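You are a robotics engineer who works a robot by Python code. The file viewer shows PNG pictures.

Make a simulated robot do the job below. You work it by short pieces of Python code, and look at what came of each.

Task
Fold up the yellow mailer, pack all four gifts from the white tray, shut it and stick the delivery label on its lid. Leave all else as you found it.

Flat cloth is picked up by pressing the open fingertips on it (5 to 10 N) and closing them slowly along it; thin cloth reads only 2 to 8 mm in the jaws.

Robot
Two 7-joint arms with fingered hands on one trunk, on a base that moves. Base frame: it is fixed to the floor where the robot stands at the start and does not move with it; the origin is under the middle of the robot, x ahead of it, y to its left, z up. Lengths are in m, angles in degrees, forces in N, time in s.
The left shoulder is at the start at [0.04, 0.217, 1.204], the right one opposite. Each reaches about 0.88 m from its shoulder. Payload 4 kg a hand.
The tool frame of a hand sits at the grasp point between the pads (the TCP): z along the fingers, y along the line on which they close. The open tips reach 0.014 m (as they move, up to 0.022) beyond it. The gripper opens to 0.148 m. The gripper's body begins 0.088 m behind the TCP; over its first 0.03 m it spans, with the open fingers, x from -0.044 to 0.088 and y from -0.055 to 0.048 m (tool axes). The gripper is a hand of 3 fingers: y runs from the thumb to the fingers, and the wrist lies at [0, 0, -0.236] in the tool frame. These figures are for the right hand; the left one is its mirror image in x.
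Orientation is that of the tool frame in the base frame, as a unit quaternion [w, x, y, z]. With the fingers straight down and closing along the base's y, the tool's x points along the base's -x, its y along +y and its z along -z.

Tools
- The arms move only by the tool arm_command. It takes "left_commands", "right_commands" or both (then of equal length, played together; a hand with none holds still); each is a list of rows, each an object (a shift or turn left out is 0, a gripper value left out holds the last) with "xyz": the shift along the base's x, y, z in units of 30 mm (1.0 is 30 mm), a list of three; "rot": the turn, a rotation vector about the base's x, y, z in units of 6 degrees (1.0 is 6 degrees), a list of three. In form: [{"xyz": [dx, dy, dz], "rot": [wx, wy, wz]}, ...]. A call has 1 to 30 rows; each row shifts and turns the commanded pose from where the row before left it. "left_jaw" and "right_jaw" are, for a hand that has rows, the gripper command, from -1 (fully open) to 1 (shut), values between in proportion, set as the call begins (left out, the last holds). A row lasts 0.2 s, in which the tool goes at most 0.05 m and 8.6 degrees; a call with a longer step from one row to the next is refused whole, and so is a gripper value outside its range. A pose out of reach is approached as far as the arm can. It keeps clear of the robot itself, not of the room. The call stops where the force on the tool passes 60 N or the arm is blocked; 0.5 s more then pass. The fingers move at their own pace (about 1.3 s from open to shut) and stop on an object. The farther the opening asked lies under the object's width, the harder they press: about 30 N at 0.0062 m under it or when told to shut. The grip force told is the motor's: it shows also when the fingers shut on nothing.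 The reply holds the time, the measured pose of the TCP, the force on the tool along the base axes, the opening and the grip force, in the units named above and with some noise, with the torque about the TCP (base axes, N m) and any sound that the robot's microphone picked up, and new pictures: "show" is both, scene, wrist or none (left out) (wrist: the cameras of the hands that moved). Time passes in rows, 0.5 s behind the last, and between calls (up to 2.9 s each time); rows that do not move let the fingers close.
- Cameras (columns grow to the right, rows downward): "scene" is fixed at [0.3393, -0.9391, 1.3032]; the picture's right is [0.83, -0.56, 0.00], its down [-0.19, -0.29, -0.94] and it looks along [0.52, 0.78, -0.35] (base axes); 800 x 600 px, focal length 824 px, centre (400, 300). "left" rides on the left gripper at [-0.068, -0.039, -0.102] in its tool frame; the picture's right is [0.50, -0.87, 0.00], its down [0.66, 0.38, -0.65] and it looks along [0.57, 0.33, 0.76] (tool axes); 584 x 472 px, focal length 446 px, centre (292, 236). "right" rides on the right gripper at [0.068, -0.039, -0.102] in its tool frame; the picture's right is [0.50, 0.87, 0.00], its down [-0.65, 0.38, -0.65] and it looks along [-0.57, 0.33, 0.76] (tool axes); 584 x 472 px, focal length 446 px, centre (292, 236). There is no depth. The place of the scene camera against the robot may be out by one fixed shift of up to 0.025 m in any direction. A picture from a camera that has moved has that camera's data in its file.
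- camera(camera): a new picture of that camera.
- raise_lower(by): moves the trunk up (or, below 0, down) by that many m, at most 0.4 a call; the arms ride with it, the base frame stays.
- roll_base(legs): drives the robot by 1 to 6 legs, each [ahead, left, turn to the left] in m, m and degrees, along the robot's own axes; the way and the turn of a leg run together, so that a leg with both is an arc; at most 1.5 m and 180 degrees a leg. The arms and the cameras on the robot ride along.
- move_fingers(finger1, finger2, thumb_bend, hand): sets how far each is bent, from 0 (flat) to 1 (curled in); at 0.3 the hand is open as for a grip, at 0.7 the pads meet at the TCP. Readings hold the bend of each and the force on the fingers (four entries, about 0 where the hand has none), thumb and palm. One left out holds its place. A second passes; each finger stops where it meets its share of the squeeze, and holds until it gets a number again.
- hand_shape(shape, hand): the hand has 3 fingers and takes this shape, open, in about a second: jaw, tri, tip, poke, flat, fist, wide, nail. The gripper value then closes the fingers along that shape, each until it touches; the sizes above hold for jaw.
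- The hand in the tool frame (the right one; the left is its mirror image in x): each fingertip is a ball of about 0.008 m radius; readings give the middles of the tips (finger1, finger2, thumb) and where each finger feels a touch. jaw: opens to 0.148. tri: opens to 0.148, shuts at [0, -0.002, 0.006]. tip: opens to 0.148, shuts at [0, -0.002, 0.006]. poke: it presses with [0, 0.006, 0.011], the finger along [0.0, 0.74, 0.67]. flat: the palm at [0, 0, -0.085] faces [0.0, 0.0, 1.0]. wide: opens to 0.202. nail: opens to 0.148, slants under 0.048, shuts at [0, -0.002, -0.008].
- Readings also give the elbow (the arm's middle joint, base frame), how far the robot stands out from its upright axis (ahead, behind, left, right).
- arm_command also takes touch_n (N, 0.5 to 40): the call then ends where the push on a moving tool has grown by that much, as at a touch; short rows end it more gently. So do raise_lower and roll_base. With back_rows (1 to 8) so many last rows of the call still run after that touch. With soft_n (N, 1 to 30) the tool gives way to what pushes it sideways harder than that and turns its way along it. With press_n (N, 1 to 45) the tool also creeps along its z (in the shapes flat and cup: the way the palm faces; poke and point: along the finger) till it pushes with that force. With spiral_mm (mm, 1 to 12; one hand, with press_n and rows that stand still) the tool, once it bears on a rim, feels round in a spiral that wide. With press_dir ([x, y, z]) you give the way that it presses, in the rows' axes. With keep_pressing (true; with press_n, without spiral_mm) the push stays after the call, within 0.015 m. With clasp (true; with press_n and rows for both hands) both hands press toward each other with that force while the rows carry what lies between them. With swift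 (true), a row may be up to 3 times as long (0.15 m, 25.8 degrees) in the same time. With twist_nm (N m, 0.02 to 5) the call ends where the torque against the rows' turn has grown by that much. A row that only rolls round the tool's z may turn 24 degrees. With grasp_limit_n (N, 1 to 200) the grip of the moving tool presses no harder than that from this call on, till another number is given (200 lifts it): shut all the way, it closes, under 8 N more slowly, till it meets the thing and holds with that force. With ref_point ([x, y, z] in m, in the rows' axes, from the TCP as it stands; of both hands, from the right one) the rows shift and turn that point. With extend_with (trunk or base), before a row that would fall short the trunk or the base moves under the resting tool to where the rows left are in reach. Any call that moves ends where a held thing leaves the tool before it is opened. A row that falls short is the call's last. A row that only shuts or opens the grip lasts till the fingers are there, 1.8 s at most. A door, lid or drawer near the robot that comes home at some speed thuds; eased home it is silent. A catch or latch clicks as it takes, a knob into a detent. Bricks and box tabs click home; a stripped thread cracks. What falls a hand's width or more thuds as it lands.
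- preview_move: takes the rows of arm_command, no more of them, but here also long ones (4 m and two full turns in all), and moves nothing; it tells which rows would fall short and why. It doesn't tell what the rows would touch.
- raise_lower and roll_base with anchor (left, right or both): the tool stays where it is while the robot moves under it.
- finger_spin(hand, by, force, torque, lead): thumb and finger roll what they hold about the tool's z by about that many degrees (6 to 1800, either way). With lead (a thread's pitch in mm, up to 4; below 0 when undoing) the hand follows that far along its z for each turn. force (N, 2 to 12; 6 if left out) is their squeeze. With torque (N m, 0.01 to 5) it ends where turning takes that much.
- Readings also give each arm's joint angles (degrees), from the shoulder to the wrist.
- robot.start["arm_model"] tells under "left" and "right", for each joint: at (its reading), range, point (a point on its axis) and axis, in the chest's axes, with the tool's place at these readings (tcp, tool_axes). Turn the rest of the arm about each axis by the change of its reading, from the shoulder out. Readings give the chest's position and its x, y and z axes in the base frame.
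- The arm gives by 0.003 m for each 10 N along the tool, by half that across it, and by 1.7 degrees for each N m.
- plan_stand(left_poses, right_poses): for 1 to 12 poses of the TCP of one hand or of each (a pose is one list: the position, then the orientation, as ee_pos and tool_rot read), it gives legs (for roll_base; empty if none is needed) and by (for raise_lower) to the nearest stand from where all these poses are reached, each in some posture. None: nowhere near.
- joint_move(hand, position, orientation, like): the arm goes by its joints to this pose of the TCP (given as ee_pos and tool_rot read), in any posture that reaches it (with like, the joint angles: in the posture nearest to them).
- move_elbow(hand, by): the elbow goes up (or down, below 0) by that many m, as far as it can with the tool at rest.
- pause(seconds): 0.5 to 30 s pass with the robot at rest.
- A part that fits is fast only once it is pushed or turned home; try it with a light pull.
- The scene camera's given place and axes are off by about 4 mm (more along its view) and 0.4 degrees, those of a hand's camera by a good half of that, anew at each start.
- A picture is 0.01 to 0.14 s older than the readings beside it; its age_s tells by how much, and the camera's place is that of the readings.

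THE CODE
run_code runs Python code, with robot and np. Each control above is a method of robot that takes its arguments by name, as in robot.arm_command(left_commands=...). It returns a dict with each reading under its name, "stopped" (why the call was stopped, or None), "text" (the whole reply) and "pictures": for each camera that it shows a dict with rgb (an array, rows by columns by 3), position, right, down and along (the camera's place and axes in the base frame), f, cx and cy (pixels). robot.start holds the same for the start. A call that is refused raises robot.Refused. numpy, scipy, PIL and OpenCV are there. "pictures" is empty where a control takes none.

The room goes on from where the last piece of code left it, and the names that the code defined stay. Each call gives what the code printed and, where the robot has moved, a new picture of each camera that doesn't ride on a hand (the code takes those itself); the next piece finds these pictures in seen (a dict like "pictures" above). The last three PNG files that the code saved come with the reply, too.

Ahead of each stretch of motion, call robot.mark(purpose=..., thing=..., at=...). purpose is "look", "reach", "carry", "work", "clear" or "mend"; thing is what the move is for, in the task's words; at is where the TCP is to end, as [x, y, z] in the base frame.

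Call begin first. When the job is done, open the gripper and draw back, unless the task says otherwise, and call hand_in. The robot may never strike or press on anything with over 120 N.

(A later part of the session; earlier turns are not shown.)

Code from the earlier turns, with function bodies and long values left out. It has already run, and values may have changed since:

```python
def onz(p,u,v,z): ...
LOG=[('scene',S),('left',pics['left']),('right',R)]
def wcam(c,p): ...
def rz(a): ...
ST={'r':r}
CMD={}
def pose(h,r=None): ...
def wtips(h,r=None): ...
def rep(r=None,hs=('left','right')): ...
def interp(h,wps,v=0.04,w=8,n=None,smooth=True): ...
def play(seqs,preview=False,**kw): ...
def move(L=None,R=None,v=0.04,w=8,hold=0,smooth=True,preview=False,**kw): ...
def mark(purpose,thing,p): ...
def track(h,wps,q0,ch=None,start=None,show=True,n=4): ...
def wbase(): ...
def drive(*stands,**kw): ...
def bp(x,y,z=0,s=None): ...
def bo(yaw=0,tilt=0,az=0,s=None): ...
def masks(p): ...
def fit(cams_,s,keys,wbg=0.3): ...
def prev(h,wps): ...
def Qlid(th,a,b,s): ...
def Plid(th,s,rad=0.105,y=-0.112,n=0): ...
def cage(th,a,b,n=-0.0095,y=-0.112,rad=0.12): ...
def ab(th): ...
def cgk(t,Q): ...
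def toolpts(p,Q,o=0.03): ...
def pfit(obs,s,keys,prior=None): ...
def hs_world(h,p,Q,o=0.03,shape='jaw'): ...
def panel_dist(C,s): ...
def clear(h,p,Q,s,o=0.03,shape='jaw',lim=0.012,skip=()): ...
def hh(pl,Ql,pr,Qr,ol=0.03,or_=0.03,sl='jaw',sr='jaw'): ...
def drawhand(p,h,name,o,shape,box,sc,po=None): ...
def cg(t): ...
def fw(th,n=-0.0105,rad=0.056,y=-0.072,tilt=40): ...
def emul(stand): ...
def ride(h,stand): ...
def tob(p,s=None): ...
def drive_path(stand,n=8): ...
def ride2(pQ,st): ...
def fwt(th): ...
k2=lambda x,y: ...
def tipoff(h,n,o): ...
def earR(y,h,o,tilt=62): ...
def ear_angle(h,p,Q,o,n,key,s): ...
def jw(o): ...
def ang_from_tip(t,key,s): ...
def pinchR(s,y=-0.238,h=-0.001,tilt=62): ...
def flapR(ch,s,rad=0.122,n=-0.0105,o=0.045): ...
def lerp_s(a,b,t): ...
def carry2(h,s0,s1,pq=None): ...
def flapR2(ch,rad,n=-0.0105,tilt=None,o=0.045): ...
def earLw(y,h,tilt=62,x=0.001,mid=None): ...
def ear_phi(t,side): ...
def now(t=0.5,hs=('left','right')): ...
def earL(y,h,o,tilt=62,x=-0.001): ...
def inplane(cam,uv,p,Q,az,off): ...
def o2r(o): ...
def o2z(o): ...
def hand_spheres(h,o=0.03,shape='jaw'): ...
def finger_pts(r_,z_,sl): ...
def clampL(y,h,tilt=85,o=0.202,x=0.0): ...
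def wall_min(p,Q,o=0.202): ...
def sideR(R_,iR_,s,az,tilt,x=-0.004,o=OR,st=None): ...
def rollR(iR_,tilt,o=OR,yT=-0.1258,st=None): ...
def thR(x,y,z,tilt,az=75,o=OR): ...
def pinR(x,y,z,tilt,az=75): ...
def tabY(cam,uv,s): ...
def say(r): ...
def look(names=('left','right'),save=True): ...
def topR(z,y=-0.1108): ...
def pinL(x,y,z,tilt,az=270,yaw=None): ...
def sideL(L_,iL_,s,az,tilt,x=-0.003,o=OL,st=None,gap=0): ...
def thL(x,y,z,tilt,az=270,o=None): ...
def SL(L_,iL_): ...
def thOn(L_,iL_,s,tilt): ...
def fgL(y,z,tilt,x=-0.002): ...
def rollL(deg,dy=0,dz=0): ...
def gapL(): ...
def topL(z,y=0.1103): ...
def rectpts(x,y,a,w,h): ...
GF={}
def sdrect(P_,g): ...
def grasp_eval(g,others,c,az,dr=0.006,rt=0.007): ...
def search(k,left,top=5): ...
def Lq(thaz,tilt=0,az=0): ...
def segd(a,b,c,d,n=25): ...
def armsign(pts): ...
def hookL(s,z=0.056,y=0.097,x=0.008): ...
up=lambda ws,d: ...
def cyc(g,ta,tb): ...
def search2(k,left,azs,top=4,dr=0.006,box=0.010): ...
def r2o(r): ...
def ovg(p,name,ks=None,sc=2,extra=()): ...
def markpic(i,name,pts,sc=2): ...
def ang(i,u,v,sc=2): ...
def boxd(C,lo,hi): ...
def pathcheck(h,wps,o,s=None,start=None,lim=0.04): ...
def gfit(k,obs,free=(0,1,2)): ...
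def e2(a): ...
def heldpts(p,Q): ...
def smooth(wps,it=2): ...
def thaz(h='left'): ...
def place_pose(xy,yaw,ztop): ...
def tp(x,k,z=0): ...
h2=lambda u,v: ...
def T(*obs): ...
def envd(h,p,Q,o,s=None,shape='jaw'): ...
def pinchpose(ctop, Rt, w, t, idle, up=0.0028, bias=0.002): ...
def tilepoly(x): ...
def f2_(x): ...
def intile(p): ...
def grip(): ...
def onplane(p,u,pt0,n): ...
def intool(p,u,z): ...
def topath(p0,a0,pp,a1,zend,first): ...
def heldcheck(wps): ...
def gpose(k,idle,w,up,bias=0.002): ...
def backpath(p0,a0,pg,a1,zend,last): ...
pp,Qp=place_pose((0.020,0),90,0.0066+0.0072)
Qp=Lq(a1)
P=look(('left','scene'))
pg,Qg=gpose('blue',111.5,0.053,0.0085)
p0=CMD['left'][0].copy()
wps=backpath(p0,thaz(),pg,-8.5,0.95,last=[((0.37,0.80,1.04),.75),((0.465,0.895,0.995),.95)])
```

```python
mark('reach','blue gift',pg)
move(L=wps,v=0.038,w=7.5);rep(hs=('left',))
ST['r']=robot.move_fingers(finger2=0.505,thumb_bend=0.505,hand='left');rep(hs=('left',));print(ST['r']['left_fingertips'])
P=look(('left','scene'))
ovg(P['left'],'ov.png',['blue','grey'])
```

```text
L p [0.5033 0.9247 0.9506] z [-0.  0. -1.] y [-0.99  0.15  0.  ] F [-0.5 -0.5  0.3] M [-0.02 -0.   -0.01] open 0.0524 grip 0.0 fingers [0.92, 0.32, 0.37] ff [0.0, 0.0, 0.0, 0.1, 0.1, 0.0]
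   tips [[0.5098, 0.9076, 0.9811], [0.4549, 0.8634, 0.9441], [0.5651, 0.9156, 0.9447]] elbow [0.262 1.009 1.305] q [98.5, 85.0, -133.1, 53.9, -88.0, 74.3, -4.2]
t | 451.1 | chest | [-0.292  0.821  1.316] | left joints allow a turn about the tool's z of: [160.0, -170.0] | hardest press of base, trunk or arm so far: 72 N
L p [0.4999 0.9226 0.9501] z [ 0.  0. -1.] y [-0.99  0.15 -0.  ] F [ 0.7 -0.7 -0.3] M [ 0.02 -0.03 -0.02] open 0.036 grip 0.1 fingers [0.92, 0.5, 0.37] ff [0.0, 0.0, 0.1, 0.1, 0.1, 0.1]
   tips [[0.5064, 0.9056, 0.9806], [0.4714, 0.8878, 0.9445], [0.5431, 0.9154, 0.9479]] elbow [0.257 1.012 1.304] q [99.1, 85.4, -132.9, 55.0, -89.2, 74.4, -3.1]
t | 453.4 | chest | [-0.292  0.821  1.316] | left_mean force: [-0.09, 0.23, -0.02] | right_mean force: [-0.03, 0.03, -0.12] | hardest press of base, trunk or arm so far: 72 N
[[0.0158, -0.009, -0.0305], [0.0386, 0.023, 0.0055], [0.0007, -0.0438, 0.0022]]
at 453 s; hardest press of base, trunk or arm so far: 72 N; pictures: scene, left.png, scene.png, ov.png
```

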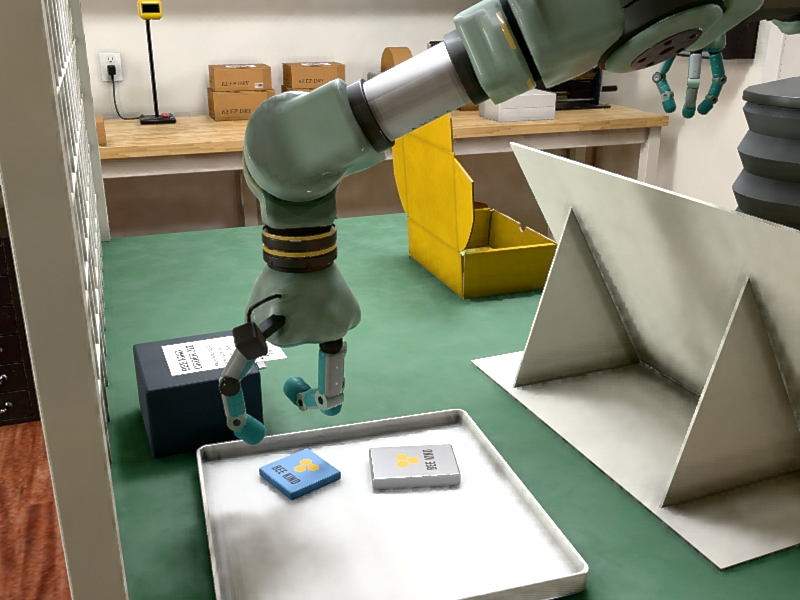

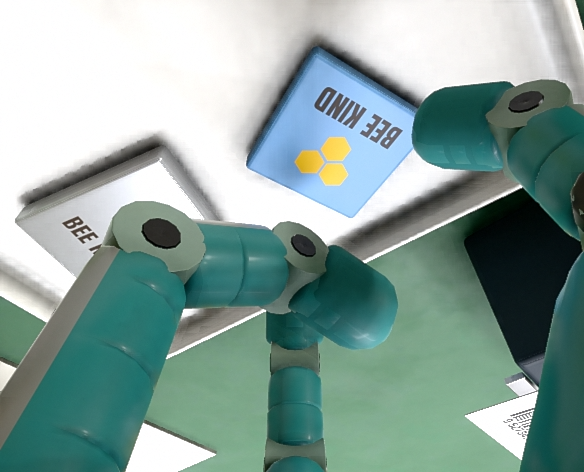

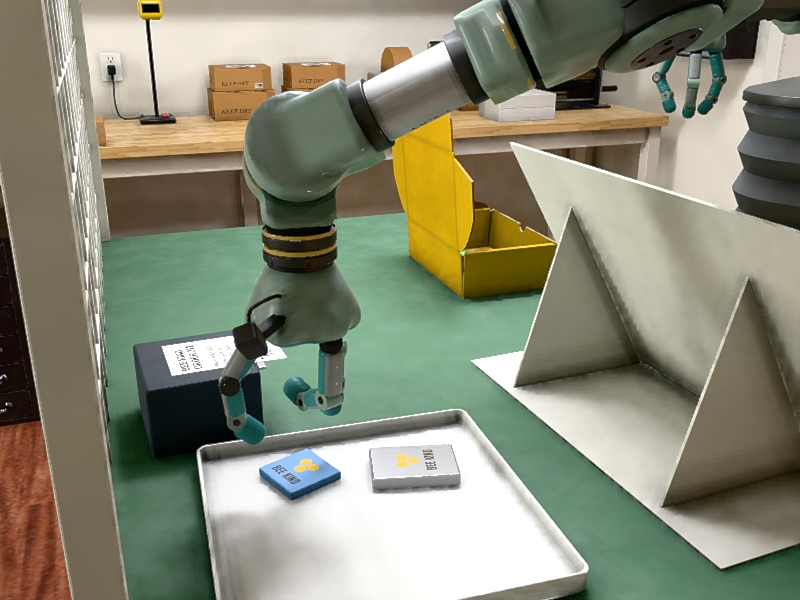

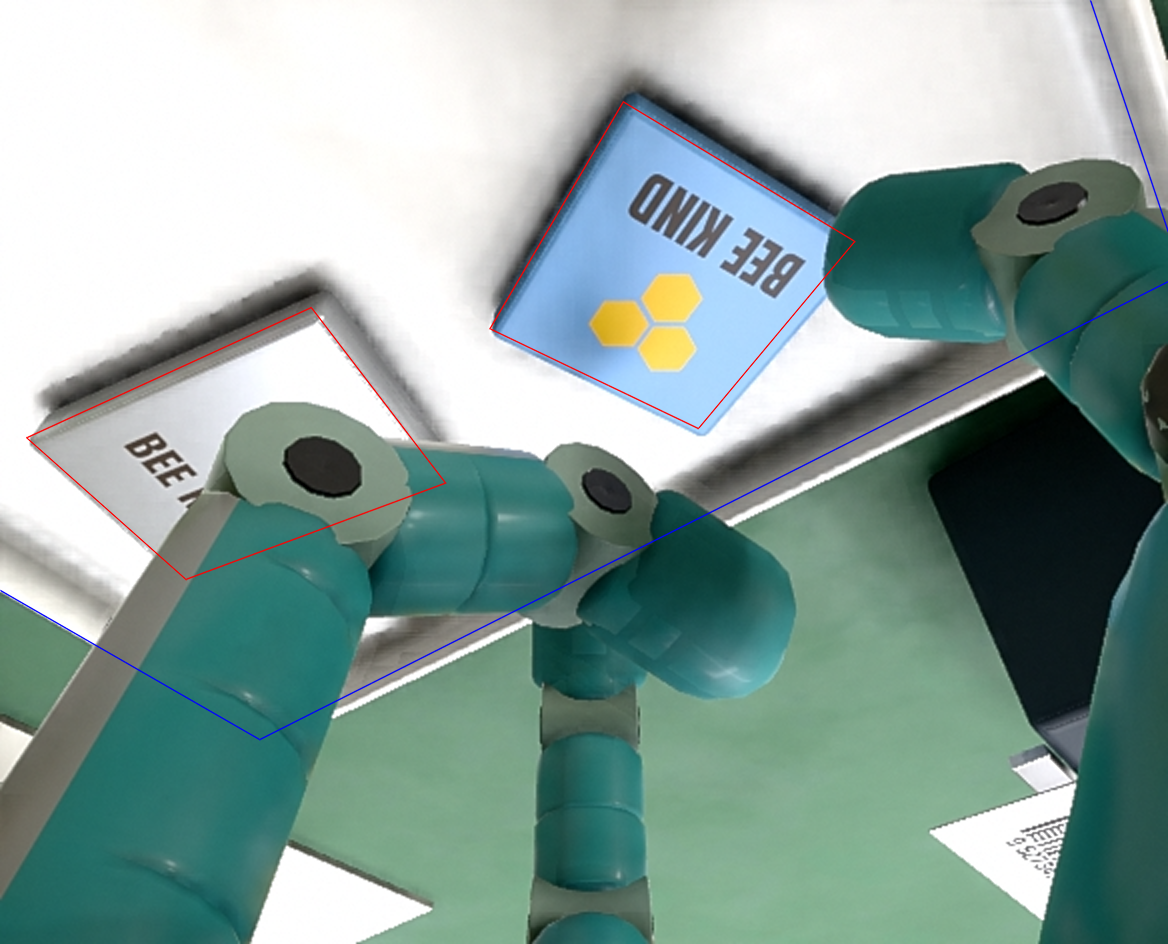

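```python
now(0.5,hs=('left',));print(ST['r']['left_fingertips']);print(ST['r']['text'])
```

```text
L p [0.4998 0.9228 0.9503] z [ 0.  0. -1.] y [-0.99  0.15 -0.  ] F [-0.  -0.2  0.3] M [-0.    0.02 -0.01] open 0.0332 grip 0.0 fingers [0.92, 0.5, 0.38] ff [0.0, 0.0, 0.0, 0.1, 0.0, 0.0]
   tips [[0.5063, 0.9058, 0.9808], [0.4714, 0.888, 0.9447], [0.5408, 0.9173, 0.9486]] elbow [0.257 1.012 1.306] q [99.1, 85.4, -132.9, 55.1, -89.3, 74.4, -3.1]
t | 453.9 | chest | [-0.292  0.821  1.316] | left_mean force: [-0.34, 0.31, -0.17] | right_mean force: [0.29, 0.07, -0.03] | hardest press of base, trunk or arm so far: 72 N
[[0.0158, -0.009, -0.0305], [0.0386, 0.023, 0.0055], [-0.0007, -0.0413, 0.0017]]
clock: 453.9
left_ee_pos: [0.6142, -0.3675, 0.9503]
left_tool_rot: [0.0, 0.832, 0.554, -0.001]
left_ft_force: [0.1, 0.2, 0.3]
left_mean force: [-0.34, 0.31, -0.17]
left_wrist_torque: [0.0, -0.02, -0.01]
left_opening: 0.0332
left_grasp_force: 0.0
left_shape: fingers
left_bend: [0.92, 0.5, 0.38]
left_finger forces: [0.0, 0.0, 0.0, 0.1, 0.0, 0.0]
left_fingertips: [[0.0158, -0.009, -0.0305], [0.0386, 0.023, 0.0055], [-0.0007, -0.0413, 0.0017]]
left_joint angles: [99.1, 85.4, -132.9, 55.1, -89.3, 74.4, -3.1]
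left_elbow: [0.8279, -0.5138, 1.3058]
right_ee_pos: [1.5098, -0.0351, 1.1246]
right_tool_rot: [0.001, 0.994, 0.108, 0.0]
right_ft_force: [-0.4, -0.1, -0.1]
right_mean force: [0.29, 0.07, -0.03]
right_wrist_torque: [-0.03, 0.0, -0.01]
right_opening: 0.0406
right_grasp_force: 0.0
right_shape: wide
right_bend: [0.59, 0.59, 0.59]
right_finger forces: [0.1, 0.0, 0.0, 0.0, 0.0, 0.2]
right_fingertips: [[0.0246, 0.0141, 0.0061], [-0.0241, 0.0137, 0.0065], [-0.0006, -0.0277, 0.006]]
right_joint angles: [81.7, 45.8, -69.1, 126.1, 143.2, -133.3, -49.6]
right_elbow: [1.7803, -0.052, 1.2904]
trunk travel left (down, up): [-0.485, 0.02]
robot x, y, heading: [1.4104, -0.4664, 103.8]
stands out: [0.464, 0.276, 0.853, 0.53]
chest position: [1.4071, -0.4623, 1.3155]
chest axes: [[-0.2384, 0.9712, -0.0033], [-0.9712, -0.2384, -0.0016], [-0.0023, 0.0028, 1.0]]
hardest press of base, trunk or arm so far: 72 N
stops so far: 2
at 454 s; hardest press of base, trunk or arm so far: 72 N; pictures: scene
```

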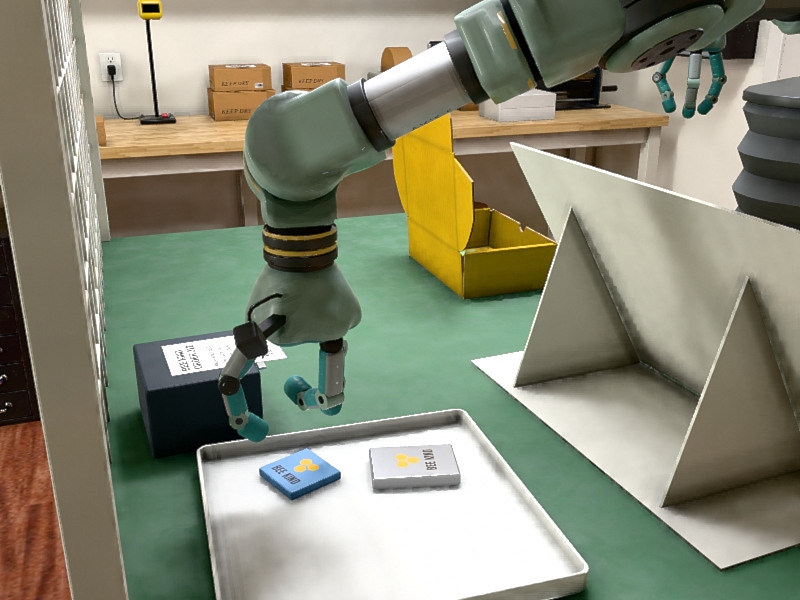

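```python
ST['r']=robot.move_fingers(finger1=0.79,thumb_bend=0.50,hand='left');rep(hs=('left',));print(ST['r']['left_fingertips'])
P=look(('left','scene'))
```

```text
L p [0.4999 0.923  0.95  ] z [ 0.  0. -1.] y [-0.99  0.15 -0.  ] F [-0.1 -0.2  0.5] M [-0.02 -0.01  0.03] open 0.0177 grip 0.0 fingers [0.84, 0.5, 0.43] ff [0.1, 0.0, 0.0, 0.1, 0.0, 0.1]
   tips [[0.5046, 0.9122, 0.9666], [0.4714, 0.8882, 0.9444], [0.5332, 0.9176, 0.9534]] elbow [0.257 1.012 1.306] q [99.0, 85.4, -132.9, 55.0, -89.2, 74.4, -3.1]
t | 455.4 | chest | [-0.292  0.821  1.316] | left_mean force: [0.02, 0.08, -0.01] | right_mean force: [0.25, -0.09, 0.11] | hardest press of base, trunk or arm so far: 72 N
[[0.0099, -0.0063, -0.0166], [0.0386, 0.023, 0.0055], [0.0004, -0.0338, -0.0034]]
at 455 s; hardest press of base, trunk or arm so far: 72 N; pictures: scene, left.png, scene.png
```

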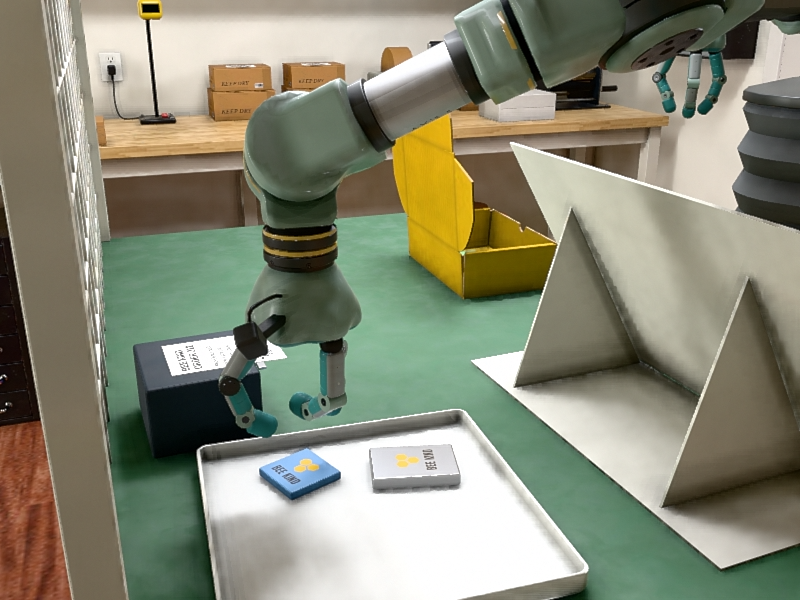

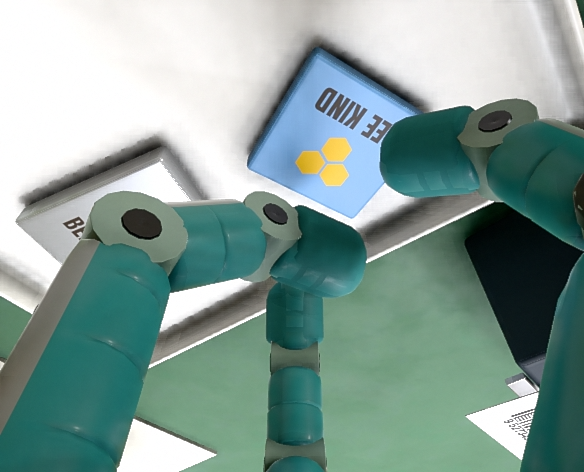

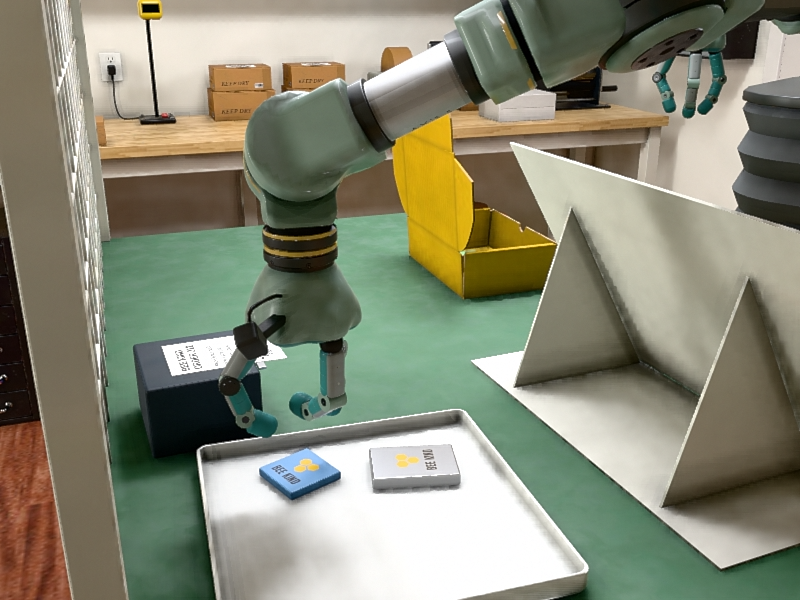

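```python
mark('mend','blue gift',CMD['left'][0])
ST['r']=robot.move_fingers(thumb_bend=0.32,hand='left');rep(hs=('left',));print(ST['r']['left_fingertips'])
P=look(('left',))
```

```text
L p [0.4999 0.923  0.95  ] z [ 0.  0. -1.] y [-0.99  0.15 -0.  ] F [-0.2  0.5  0.9] M [ 0.02 -0.01 -0.02] open 0.043 grip 0.1 fingers [0.79, 0.5, 0.44] ff [0.0, 0.0, 0.0, 0.0, 0.0, 0.0]
   tips [[0.5022, 0.9163, 0.9565], [0.4714, 0.8882, 0.9444], [0.558, 0.9141, 0.9442]] elbow [0.257 1.012 1.306] q [99.0, 85.4, -132.9, 55.0, -89.2, 74.4, -3.1]
t | 456.9 | chest | [-0.292  0.821  1.316] | left_mean force: [0.07, 0.09, -0.01] | right_mean force: [0.03, -0.14, 0.19] | hardest press of base, trunk or arm so far: 72 N
[[0.0062, -0.0033, -0.0065], [0.0386, 0.023, 0.0055], [0.0002, -0.0588, 0.0059]]
at 457 s; hardest press of base, trunk or arm so far: 72 N; pictures: scene, left.png
```

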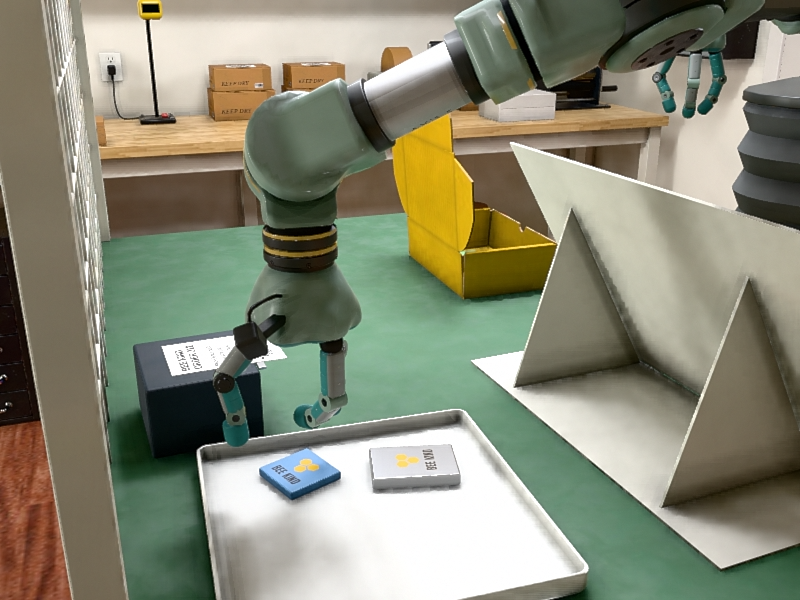

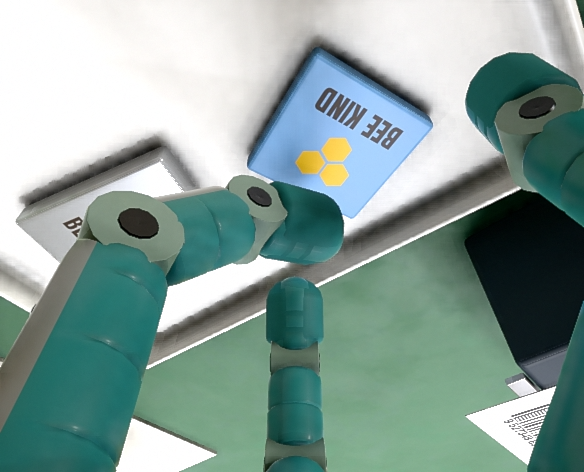

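```python
ST['r']=robot.move_fingers(thumb_bend=0.50,hand='left');rep(hs=('left',));print(ST['r']['left_fingertips'])
P=look(('left',))
pl=P['left']
gb=gfit('blue',[(pl,(314,53)),(pl,(249,165)),(pl,(432,123))],free=(0,1,2))
```

```text
L p [0.4999 0.923  0.95  ] z [ 0.  0. -1.] y [-0.99  0.15 -0.  ] F [ 0.5 -0.7  0.3] M [0.   0.   0.01] open 0.0294 grip 0.1 fingers [0.79, 0.5, 0.5] ff [0.0, 0.0, 0.0, 0.1, 0.0, 0.1]
   tips [[0.5022, 0.9163, 0.9565], [0.4714, 0.8882, 0.9444], [0.5445, 0.9168, 0.9436]] elbow [0.257 1.012 1.306] q [99.0, 85.4, -132.9, 55.0, -89.2, 74.4, -3.1]
t | 457.9 | chest | [-0.292  0.821  1.316] | left_mean force: [-0.04, -0.05, 0.04] | right_mean force: [-0.03, 0.35, 0.01] | hardest press of base, trunk or arm so far: 72 N
[[0.0062, -0.0033, -0.0065], [0.0386, 0.023, 0.0055], [-0.0005, -0.045, 0.0065]]
blue [   0.5083    0.9018 -158.5074    0.0532    0.0528    0.008 ] res mm [-0.6  0.4  0.4  0.1  0.2 -0.5]
at 458 s; hardest press of base, trunk or arm so far: 72 N; pictures: scene, left.png
```

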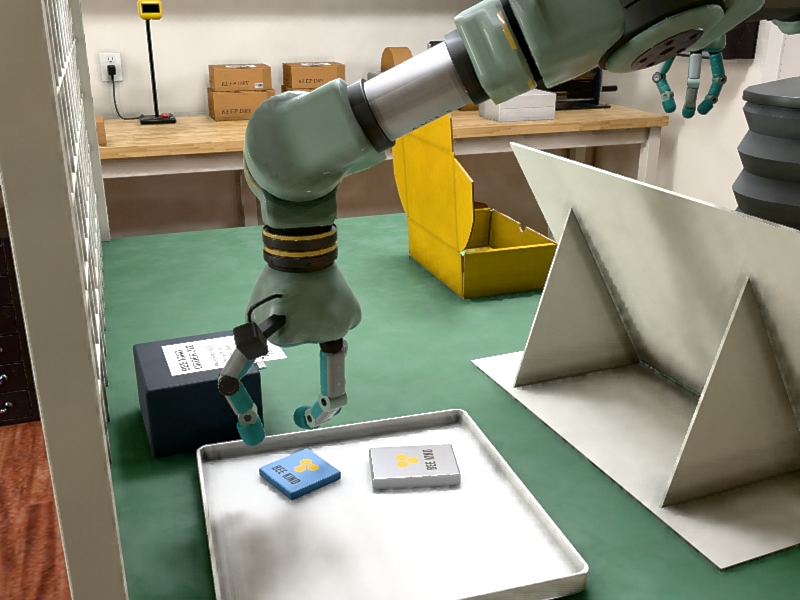

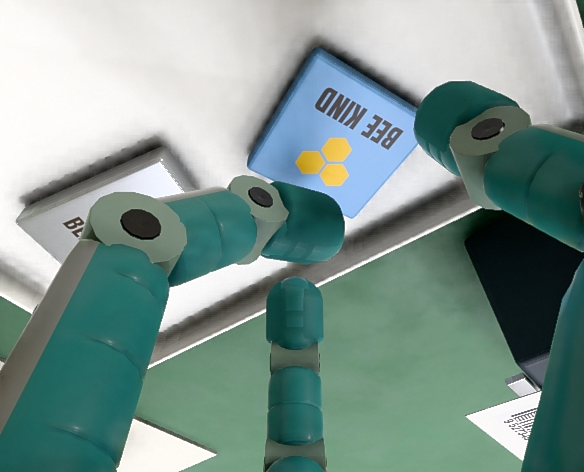

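```python
GF['blue']=gb
pg,Qg=gpose('blue',111.5,0.053,0.0085,bias=0.001);print(pg)
mark('reach','blue gift',pg)
play({'left':[(np.r_[pg[:2],z],Qg) for z in (0.938,0.920,0.908)]})
play({'left':[(np.r_[pg[:2],z],Qg) for z in (0.903,0.8995,0.8965,0.894)]},touch_n=2.5);rep(hs=('left',));print(CMD['left'][0])
P=look(('left',))
```

```text
[0.501  0.9204 0.8982]
L p [0.5021 0.9229 0.899 ] z [ 0.  0. -1.] y [-0.99  0.15  0.  ] F [ 0.1 -0.6  1.5] M [-0.06  0.02  0.  ] open 0.0294 grip 0.8 fingers [0.79, 0.5, 0.5] ff [0.0, 1.1, 0.1, 0.0, 0.1, 0.0]
   tips [[0.5044, 0.9163, 0.9055], [0.4736, 0.8882, 0.8935], [0.5466, 0.9167, 0.8925]] elbow [0.264 0.98  1.281] q [76.9, 79.8, -123.9, 47.4, -73.5, 65.2, -6.8]
t | 460.3 | chest | [-0.294  0.821  1.317] | left_touch: [-, [0.0393, 0.023, 0.0155], -] | left joints allow a turn about the tool's z of: [160.0, -180.0] | hardest press of base, trunk or arm so far: 72 N | stopped in row 4 (left hand): the force on the tool changed by as much as was asked; the commanded pose now lies on the row's line, as far along as the tool got
[0.5021 0.9229 0.899 ]
at 460 s; hardest press of base, trunk or arm so far: 72 N; pictures: scene, left.png
```

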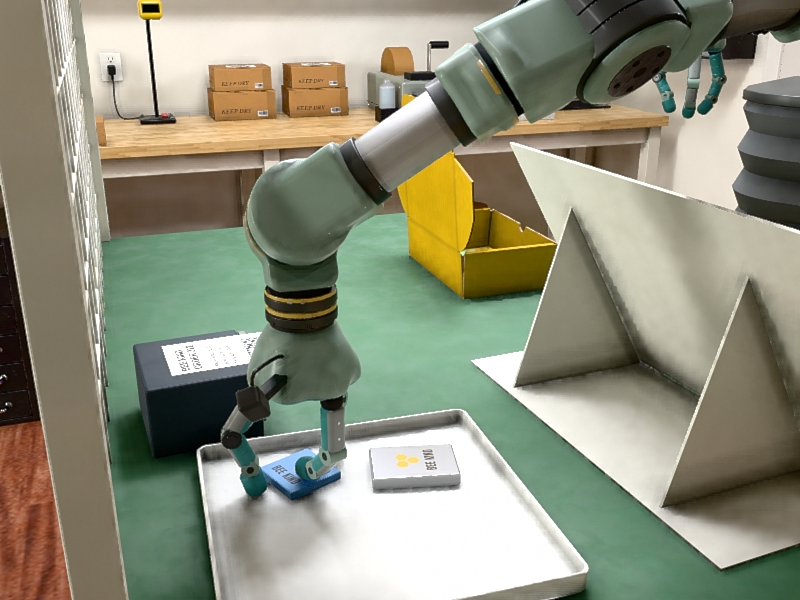

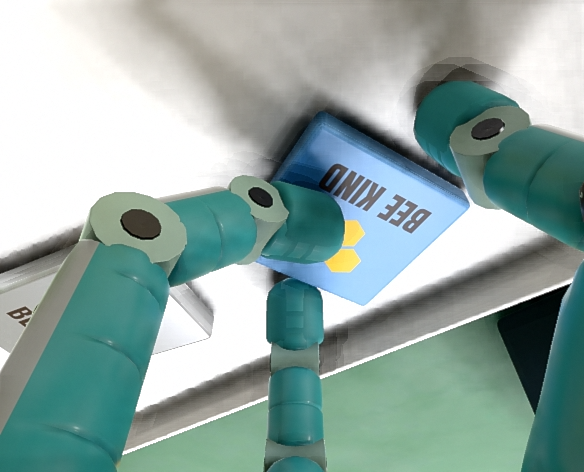

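```python
play({'left':[(np.r_[pg[:2]+[0.0003,0.0008],0.8981],Qg)]})
ST['r']=robot.move_fingers(finger2=0.56,thumb_bend=0.555,hand='left');grip();rep(hs=('left',))
P=look(('left',))
```

```text
462.0 [0.79, 0.51, 0.55] [0.0, 5.8, 0.1, 0.0, 3.5, 0.1] [None, [-0.0003, -0.0054, 0.0032], [0.0032, 0.0055, -0.0002]]
L p [0.4996 0.9207 0.8997] z [ 0.  0. -1.] y [-0.99  0.15  0.  ] F [0.7 0.8 2.8] M [-0.08  0.07 -0.02] open 0.0185 grip 5.3 fingers [0.79, 0.51, 0.55] ff [0.0, 5.8, 0.1, 0.0, 3.5, 0.1]
   tips [[0.502, 0.914, 0.9062], [0.4715, 0.8891, 0.8935], [0.5337, 0.9156, 0.8945]] elbow [0.263 0.984 1.279] q [77.2, 79.9, -123.9, 48.0, -74.0, 65.0, -6.0]
t | 462.0 | chest | [-0.294  0.821  1.317] | left_mean force: [-0.13, 0.1, 1.34] | left_touch: [-, [0.0351, 0.0177, 0.0094], [0.0031, -0.0289, 0.005]] | right_mean force: [-0.06, -0.09, -0.01] | hardest press of base, trunk or arm so far: 72 N
at 462 s; hardest press of base, trunk or arm so far: 72 N; pictures: scene, left.png
```

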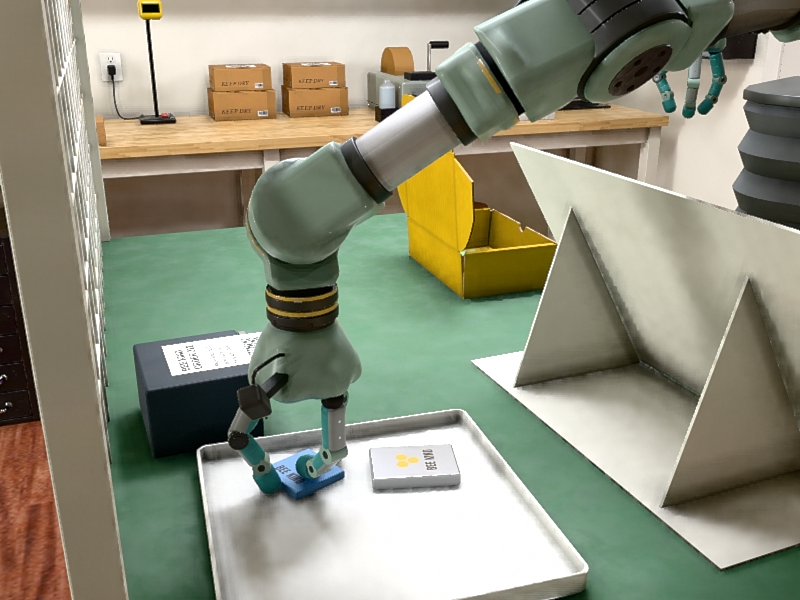

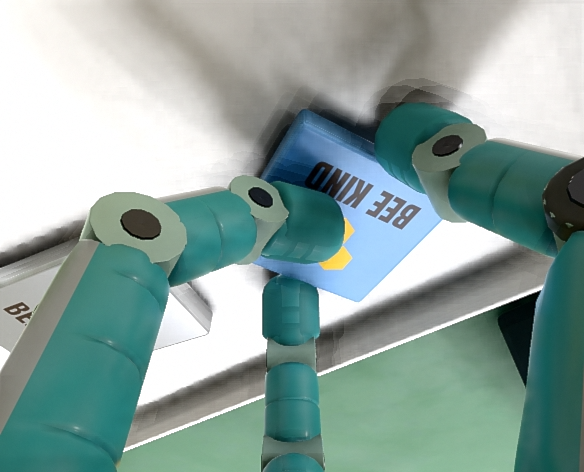

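```python
L_=[wcam(c,p) for c,p in LOG[-6:] if c=='left']
pa,pb,pc=L_[-3:]
gg=gfit('grey',[(pa,(161,157)),(pa,(16,222)),(pb,(213,339)),(pc,(210,333))],free=(0,1,2))
for z in (0.892,0.8935):
    cs=[onz(pc,*u,z) for u in [(300,117),(358,301)]];print(np.round(cs,4),np.linalg.norm(cs[0]-cs[1]),(cs[0]+cs[1])/2,np.degrees(np.arctan2(*(cs[0]-cs[1])[[1,0]]))-90+45-45)
GF['grey']=gg
ovg(pa,'ov.png',['grey'])
```

```text
grey [   0.4053    0.9261 -104.3447    0.052     0.0784    0.0113] res mm [ 0.8  1.6 -0.9  0.7  0.4 -2.1 -0.3 -0.1]
[[0.5187 0.9397 0.892 ]
 [0.4905 0.868  0.892 ]] 0.07705030466381753 [0.5046 0.9038 0.892 ] -21.473270858932267
[[0.5191 0.9403 0.8935]
 [0.4913 0.8695 0.8935]] 0.07599770487332826 [0.5052 0.9049 0.8935] -21.47327085893228
at 462 s; hardest press of base, trunk or arm so far: 72 N; pictures: ov.png
```

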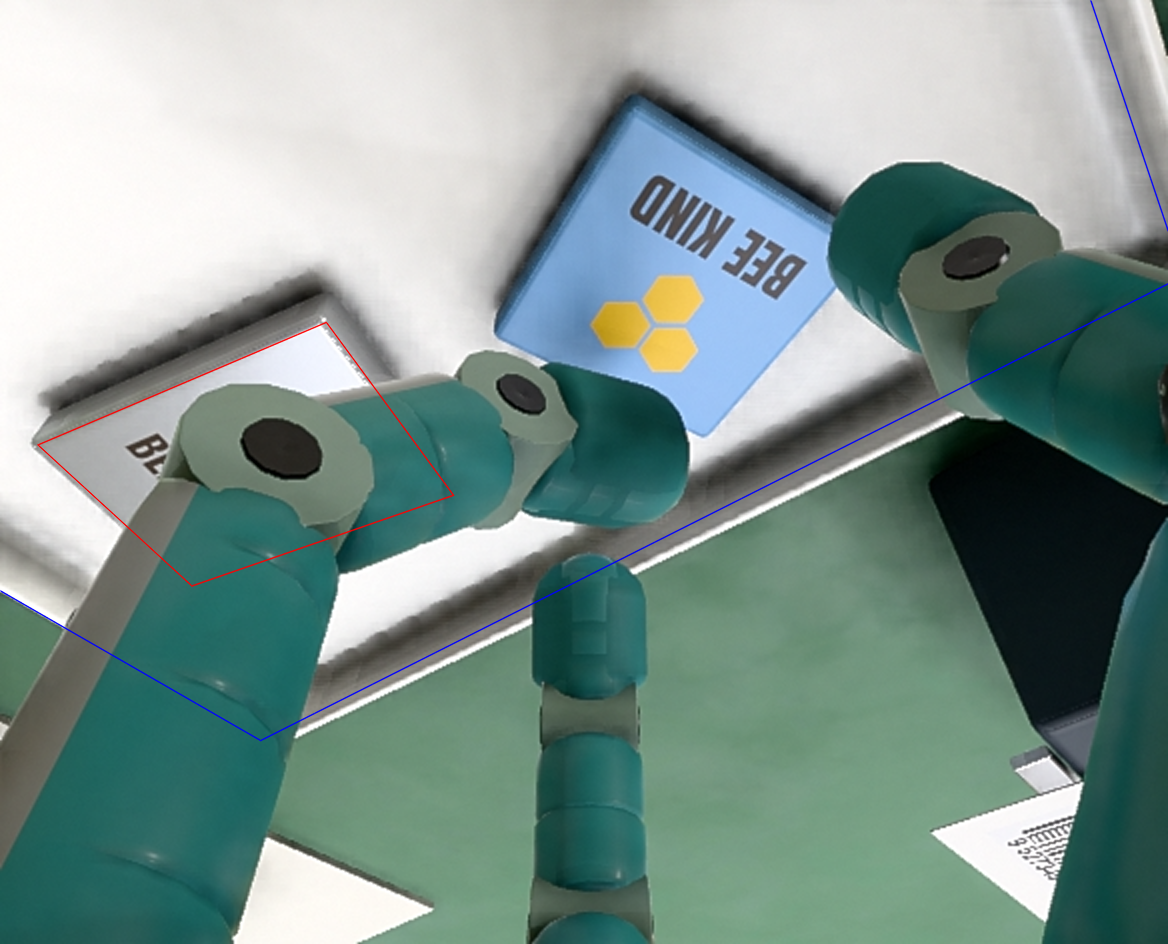

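```python
p,Q=CMD['left'];pm,_=pose('left')
tgt=np.array([0.4228,0.9193])+(p-pm)[:2]*0.5;d=tgt-p[:2]
a0=-8.5;a1=-1
seq=[(np.r_[p[:2],0.904],Lq(a0)),(np.r_[p[:2],0.912],Lq(a0)),(np.r_[p[:2]+0.12*d,0.917],Lq(a0+1)),(np.r_[p[:2]+0.5*d,0.918],Lq(a0+3.7)),(np.r_[p[:2]+0.88*d,0.917],Lq(a1-1)),(np.r_[tgt,0.9145],Lq(a1)),(np.r_[tgt,0.910],Lq(a1)),(np.r_[tgt,0.907],Lq(a1)),(np.r_[tgt,0.9045],Lq(a1))]
mark('carry','blue gift',seq[-1][0])
play({'left':seq});grip();rep(hs=('left',))
P=look(('left','scene'))
```

```text
464.3 [0.79, 0.51, 0.56] [0.0, 4.5, 0.0, 0.0, 4.7, 0.0] [None, [-0.0029, -0.0049, 0.0001], [0.0041, 0.0049, 0.0003]]
L p [0.4234 0.9179 0.9071] z [-0. -0. -1.] y [-1.    0.02  0.  ] F [0.1 0.1 5.2] M [-0.08 -0.03  0.03] open 0.0168 grip 5.0 fingers [0.79, 0.51, 0.56] ff [0.0, 4.5, 0.0, 0.0, 4.7, 0.0]
   tips [[0.4266, 0.9117, 0.9136], [0.3989, 0.8826, 0.9], [0.4553, 0.9179, 0.9023]] elbow [0.235 1.06  1.3  ] q [85.9, 93.8, -121.9, 79.1, -99.1, 64.1, 26.4]
t | 464.3 | chest | [-0.294  0.82   1.316] | left_touch: [-, [0.0328, 0.019, 0.0073], [0.0036, -0.027, 0.0051]] | left joints allow a turn about the tool's z of: [190.0, -140.0] | hardest press of base, trunk or arm so far: 72 N
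at 464 s; hardest press of base, trunk or arm so far: 72 N; pictures: scene, left.png, scene.png
```

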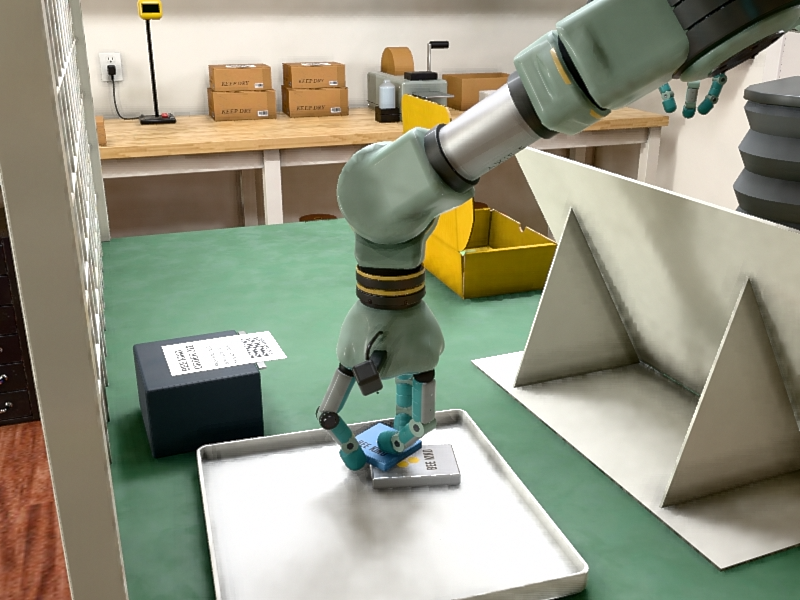

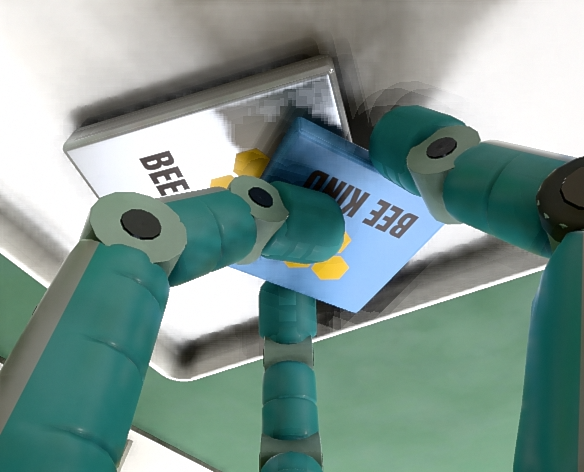

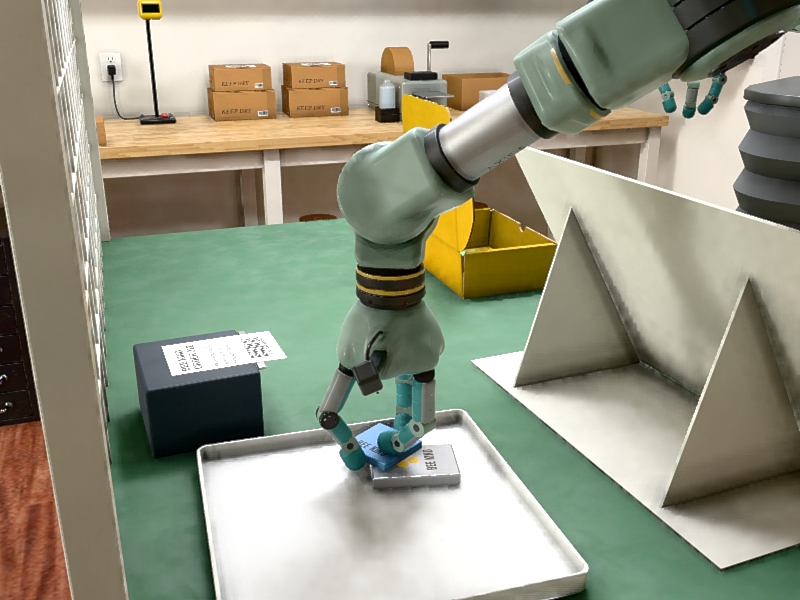

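```python
p,Q=CMD['left']
play({'left':[(p+[0,0,-0.0022],Q)]});grip();rep(hs=('left',))
P=look(('left',));pl=P['left']
pm,Qm=pose('left');T_=wtips('left')
c=np.r_[(T_[1]+T_[2])[:2]/2,0.9033];yaw=np.degrees(np.arctan2(*(T_[2]-T_[1])[[1,0]]))
cs=[onz(pl,*u,0.9033) for u in [(303,123),(357,315)]];print(np.round(cs,4),c,yaw)
HELD=dict(c=Qm.T@(c-pm),R=Qm.T@rz(yaw),w=0.053,h=0.053,t=0.008)
```

```text
465.0 [0.8, 0.52, 0.54] [3.3, 1.8, 0.0, 0.1, 0.0, 0.1] [[0.0011, 0.0002, 0.0087], [-0.0027, -0.0052, 0.0006], None]
L p [0.4216 0.9155 0.9054] z [-0. -0. -1.] y [-1.    0.02  0.  ] F [-0.8 -0.7  3.5] M [-0.05 -0.01 -0.03] open 0.0218 grip 3.0 fingers [0.8, 0.52, 0.54] ff [3.3, 1.8, 0.0, 0.1, 0.0, 0.1]
   tips [[0.4267, 0.9088, 0.9138], [0.3984, 0.8811, 0.8988], [0.4602, 0.9155, 0.8991]] elbow [0.238 1.057 1.3  ] q [85.6, 93.4, -122.2, 78.8, -98.4, 63.3, 26.4]
t | 465.0 | chest | [-0.294  0.82   1.316] | left_touch: [[0.0078, -0.005, 0.0003], [0.0321, 0.0174, 0.0073], -] | left joints allow a turn about the tool's z of: [190.0, -140.0] | hardest press of base, trunk or arm so far: 72 N
[[0.4393 0.9391 0.9033]
 [0.4186 0.8641 0.9033]] [0.4293 0.8983 0.9033] 29.082315606986715
at 465 s; hardest press of base, trunk or arm so far: 72 N; pictures: scene, left.png
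```

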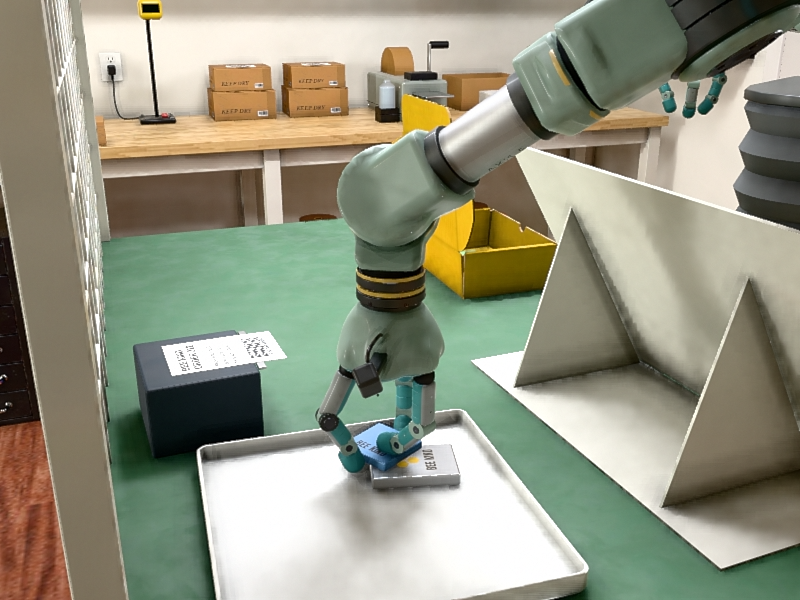

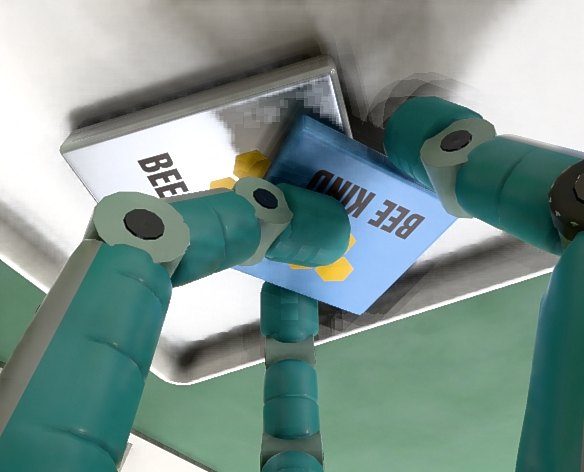

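```python
ST['r']=robot.move_fingers(finger1=0.82,finger2=0.565,thumb_bend=0.565,hand='left');grip();rep(hs=('left',));print(ST['r']['left_fingertips'])
P=look(('left','scene'))
```

```text
466.0 [0.82, 0.52, 0.56] [0.0, 6.4, 0.1, 0.1, 7.1, 0.0] [None, [-0.0024, -0.0057, 0.0007], [0.0029, 0.004, 0.0009]]
L p [0.4235 0.9176 0.9025] z [ 0.  0. -1.] y [-1.    0.02  0.  ] F [ 1.2 -0.2  2.1] M [-0.07  0.    0.01] open 0.0206 grip 6.8 fingers [0.82, 0.52, 0.56] ff [0.0, 6.4, 0.1, 0.1, 7.1, 0.0]
   tips [[0.4283, 0.907, 0.9156], [0.4003, 0.8832, 0.8958], [0.4575, 0.9171, 0.897]] elbow [0.238 1.057 1.3  ] q [85.6, 93.4, -122.3, 78.7, -98.4, 63.3, 26.5]
t | 466.0 | chest | [-0.293  0.821  1.315] | left_mean force: [0.14, 0.06, 2.87] | left_touch: [-, [0.0324, 0.0169, 0.0074], [0.0029, -0.03, 0.0064]] | right_mean force: [0.12, -0.12, 0.0] | hardest press of base, trunk or arm so far: 72 N
[[0.0106, -0.005, -0.0131], [0.0348, 0.0226, 0.0067], [0.0, -0.034, 0.0055]]
at 466 s; hardest press of base, trunk or arm so far: 72 N; pictures: scene, left.png, scene.png
```

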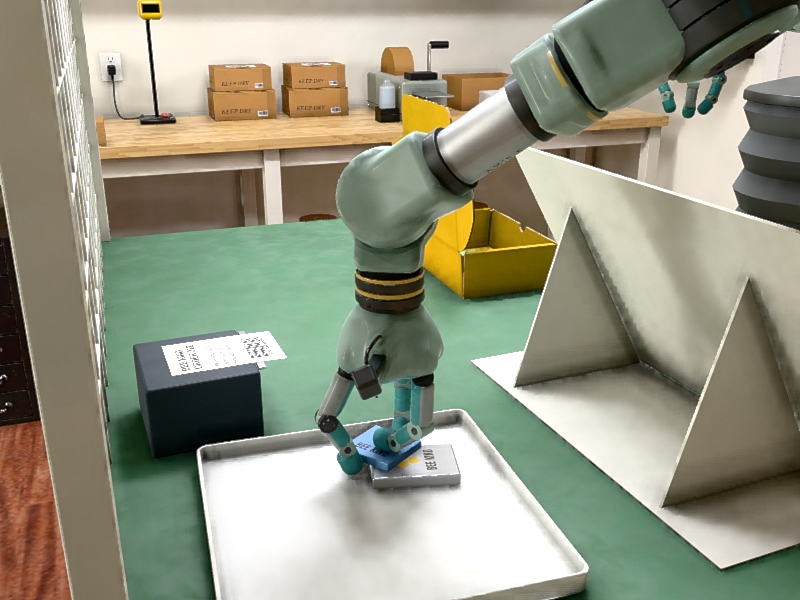

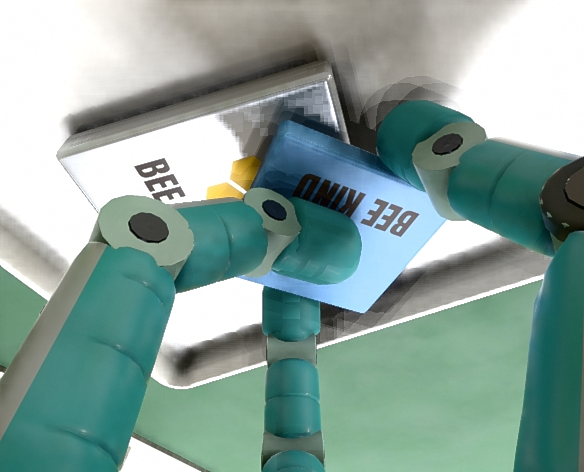

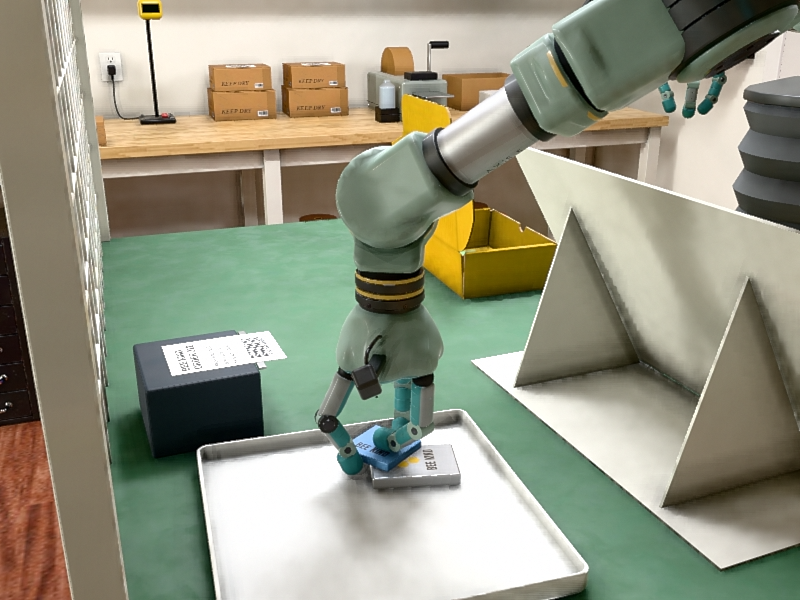

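```python
pm,Qm=CMD['left'][0]+[0,0,0.001],CMD['left'][1];T_=wtips('left')
c=np.array([0.4285,0.9015,0.9033]);yaw=30.0
HELD=dict(c=Qm.T@(c-pm),R=Qm.T@rz(yaw),w=0.053,h=0.053,t=0.008)
pp,Qp=place_pose((0.020,0),88,0.0138+0.008);y=-Qp[:,1];a1=np.degrees(np.arctan2(y[1],y[0]));Qp=Lq(a1);print(pp,a1)
p0=CMD['left'][0].copy()
wps=topath(p0,thaz(),pp,a1,0.995,first=[((p0[0],p0[1]-0.003,0.95),0.0),((0.392,0.82,1.005),.08),((0.36,0.755,1.05),.25)])
m=heldcheck(wps);pathcheck('left',wps,0.06)
mark('carry','blue gift',pp)
move(L=wps,v=0.036,w=7.5,hold=1);grip();rep(hs=('left',))
P=look(('left','scene'))
```

```text
[0.0992 0.4001 0.9038] 57.44260000000001
held: lid 40 [0.09 0.4  1.  ]
left rim 18 f21 [0.42 0.92 0.91]
472.7 [0.82, 0.51, 0.56] [0.0, 6.2, 0.0, 0.0, 6.3, 0.1] [None, [-0.0028, -0.0034, -0.0001], [0.0022, 0.0038, -0.0003]]
L p [0.0973 0.3996 0.9973] z [-0.01  0.   -1.  ] y [-0.54 -0.84  0.  ] F [-0.8 -0.  -0.2] M [-0.   -0.02  0.01] open 0.0202 grip 6.1 fingers [0.82, 0.51, 0.56] ff [0.0, 6.2, 0.0, 0.0, 6.3, 0.1]
   tips [[0.1094, 0.399, 1.0103], [0.1164, 0.3618, 0.9894], [0.1151, 0.4269, 0.9913]] elbow [0.193 0.664 1.25 ] q [78.9, 27.7, -85.8, 83.1, -133.3, 106.2, 141.1]
t | 472.7 | chest | [-0.294  0.817  1.314] | left_touch: [-, [0.0336, 0.0182, 0.0076], [0.0025, -0.0288, 0.0057]] | left joints allow a turn about the tool's z of: [320.0, -50.0] | hardest press of base, trunk or arm so far: 72 N
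at 473 s; hardest press of base, trunk or arm so far: 72 N; pictures: scene, left.png, scene.png
```

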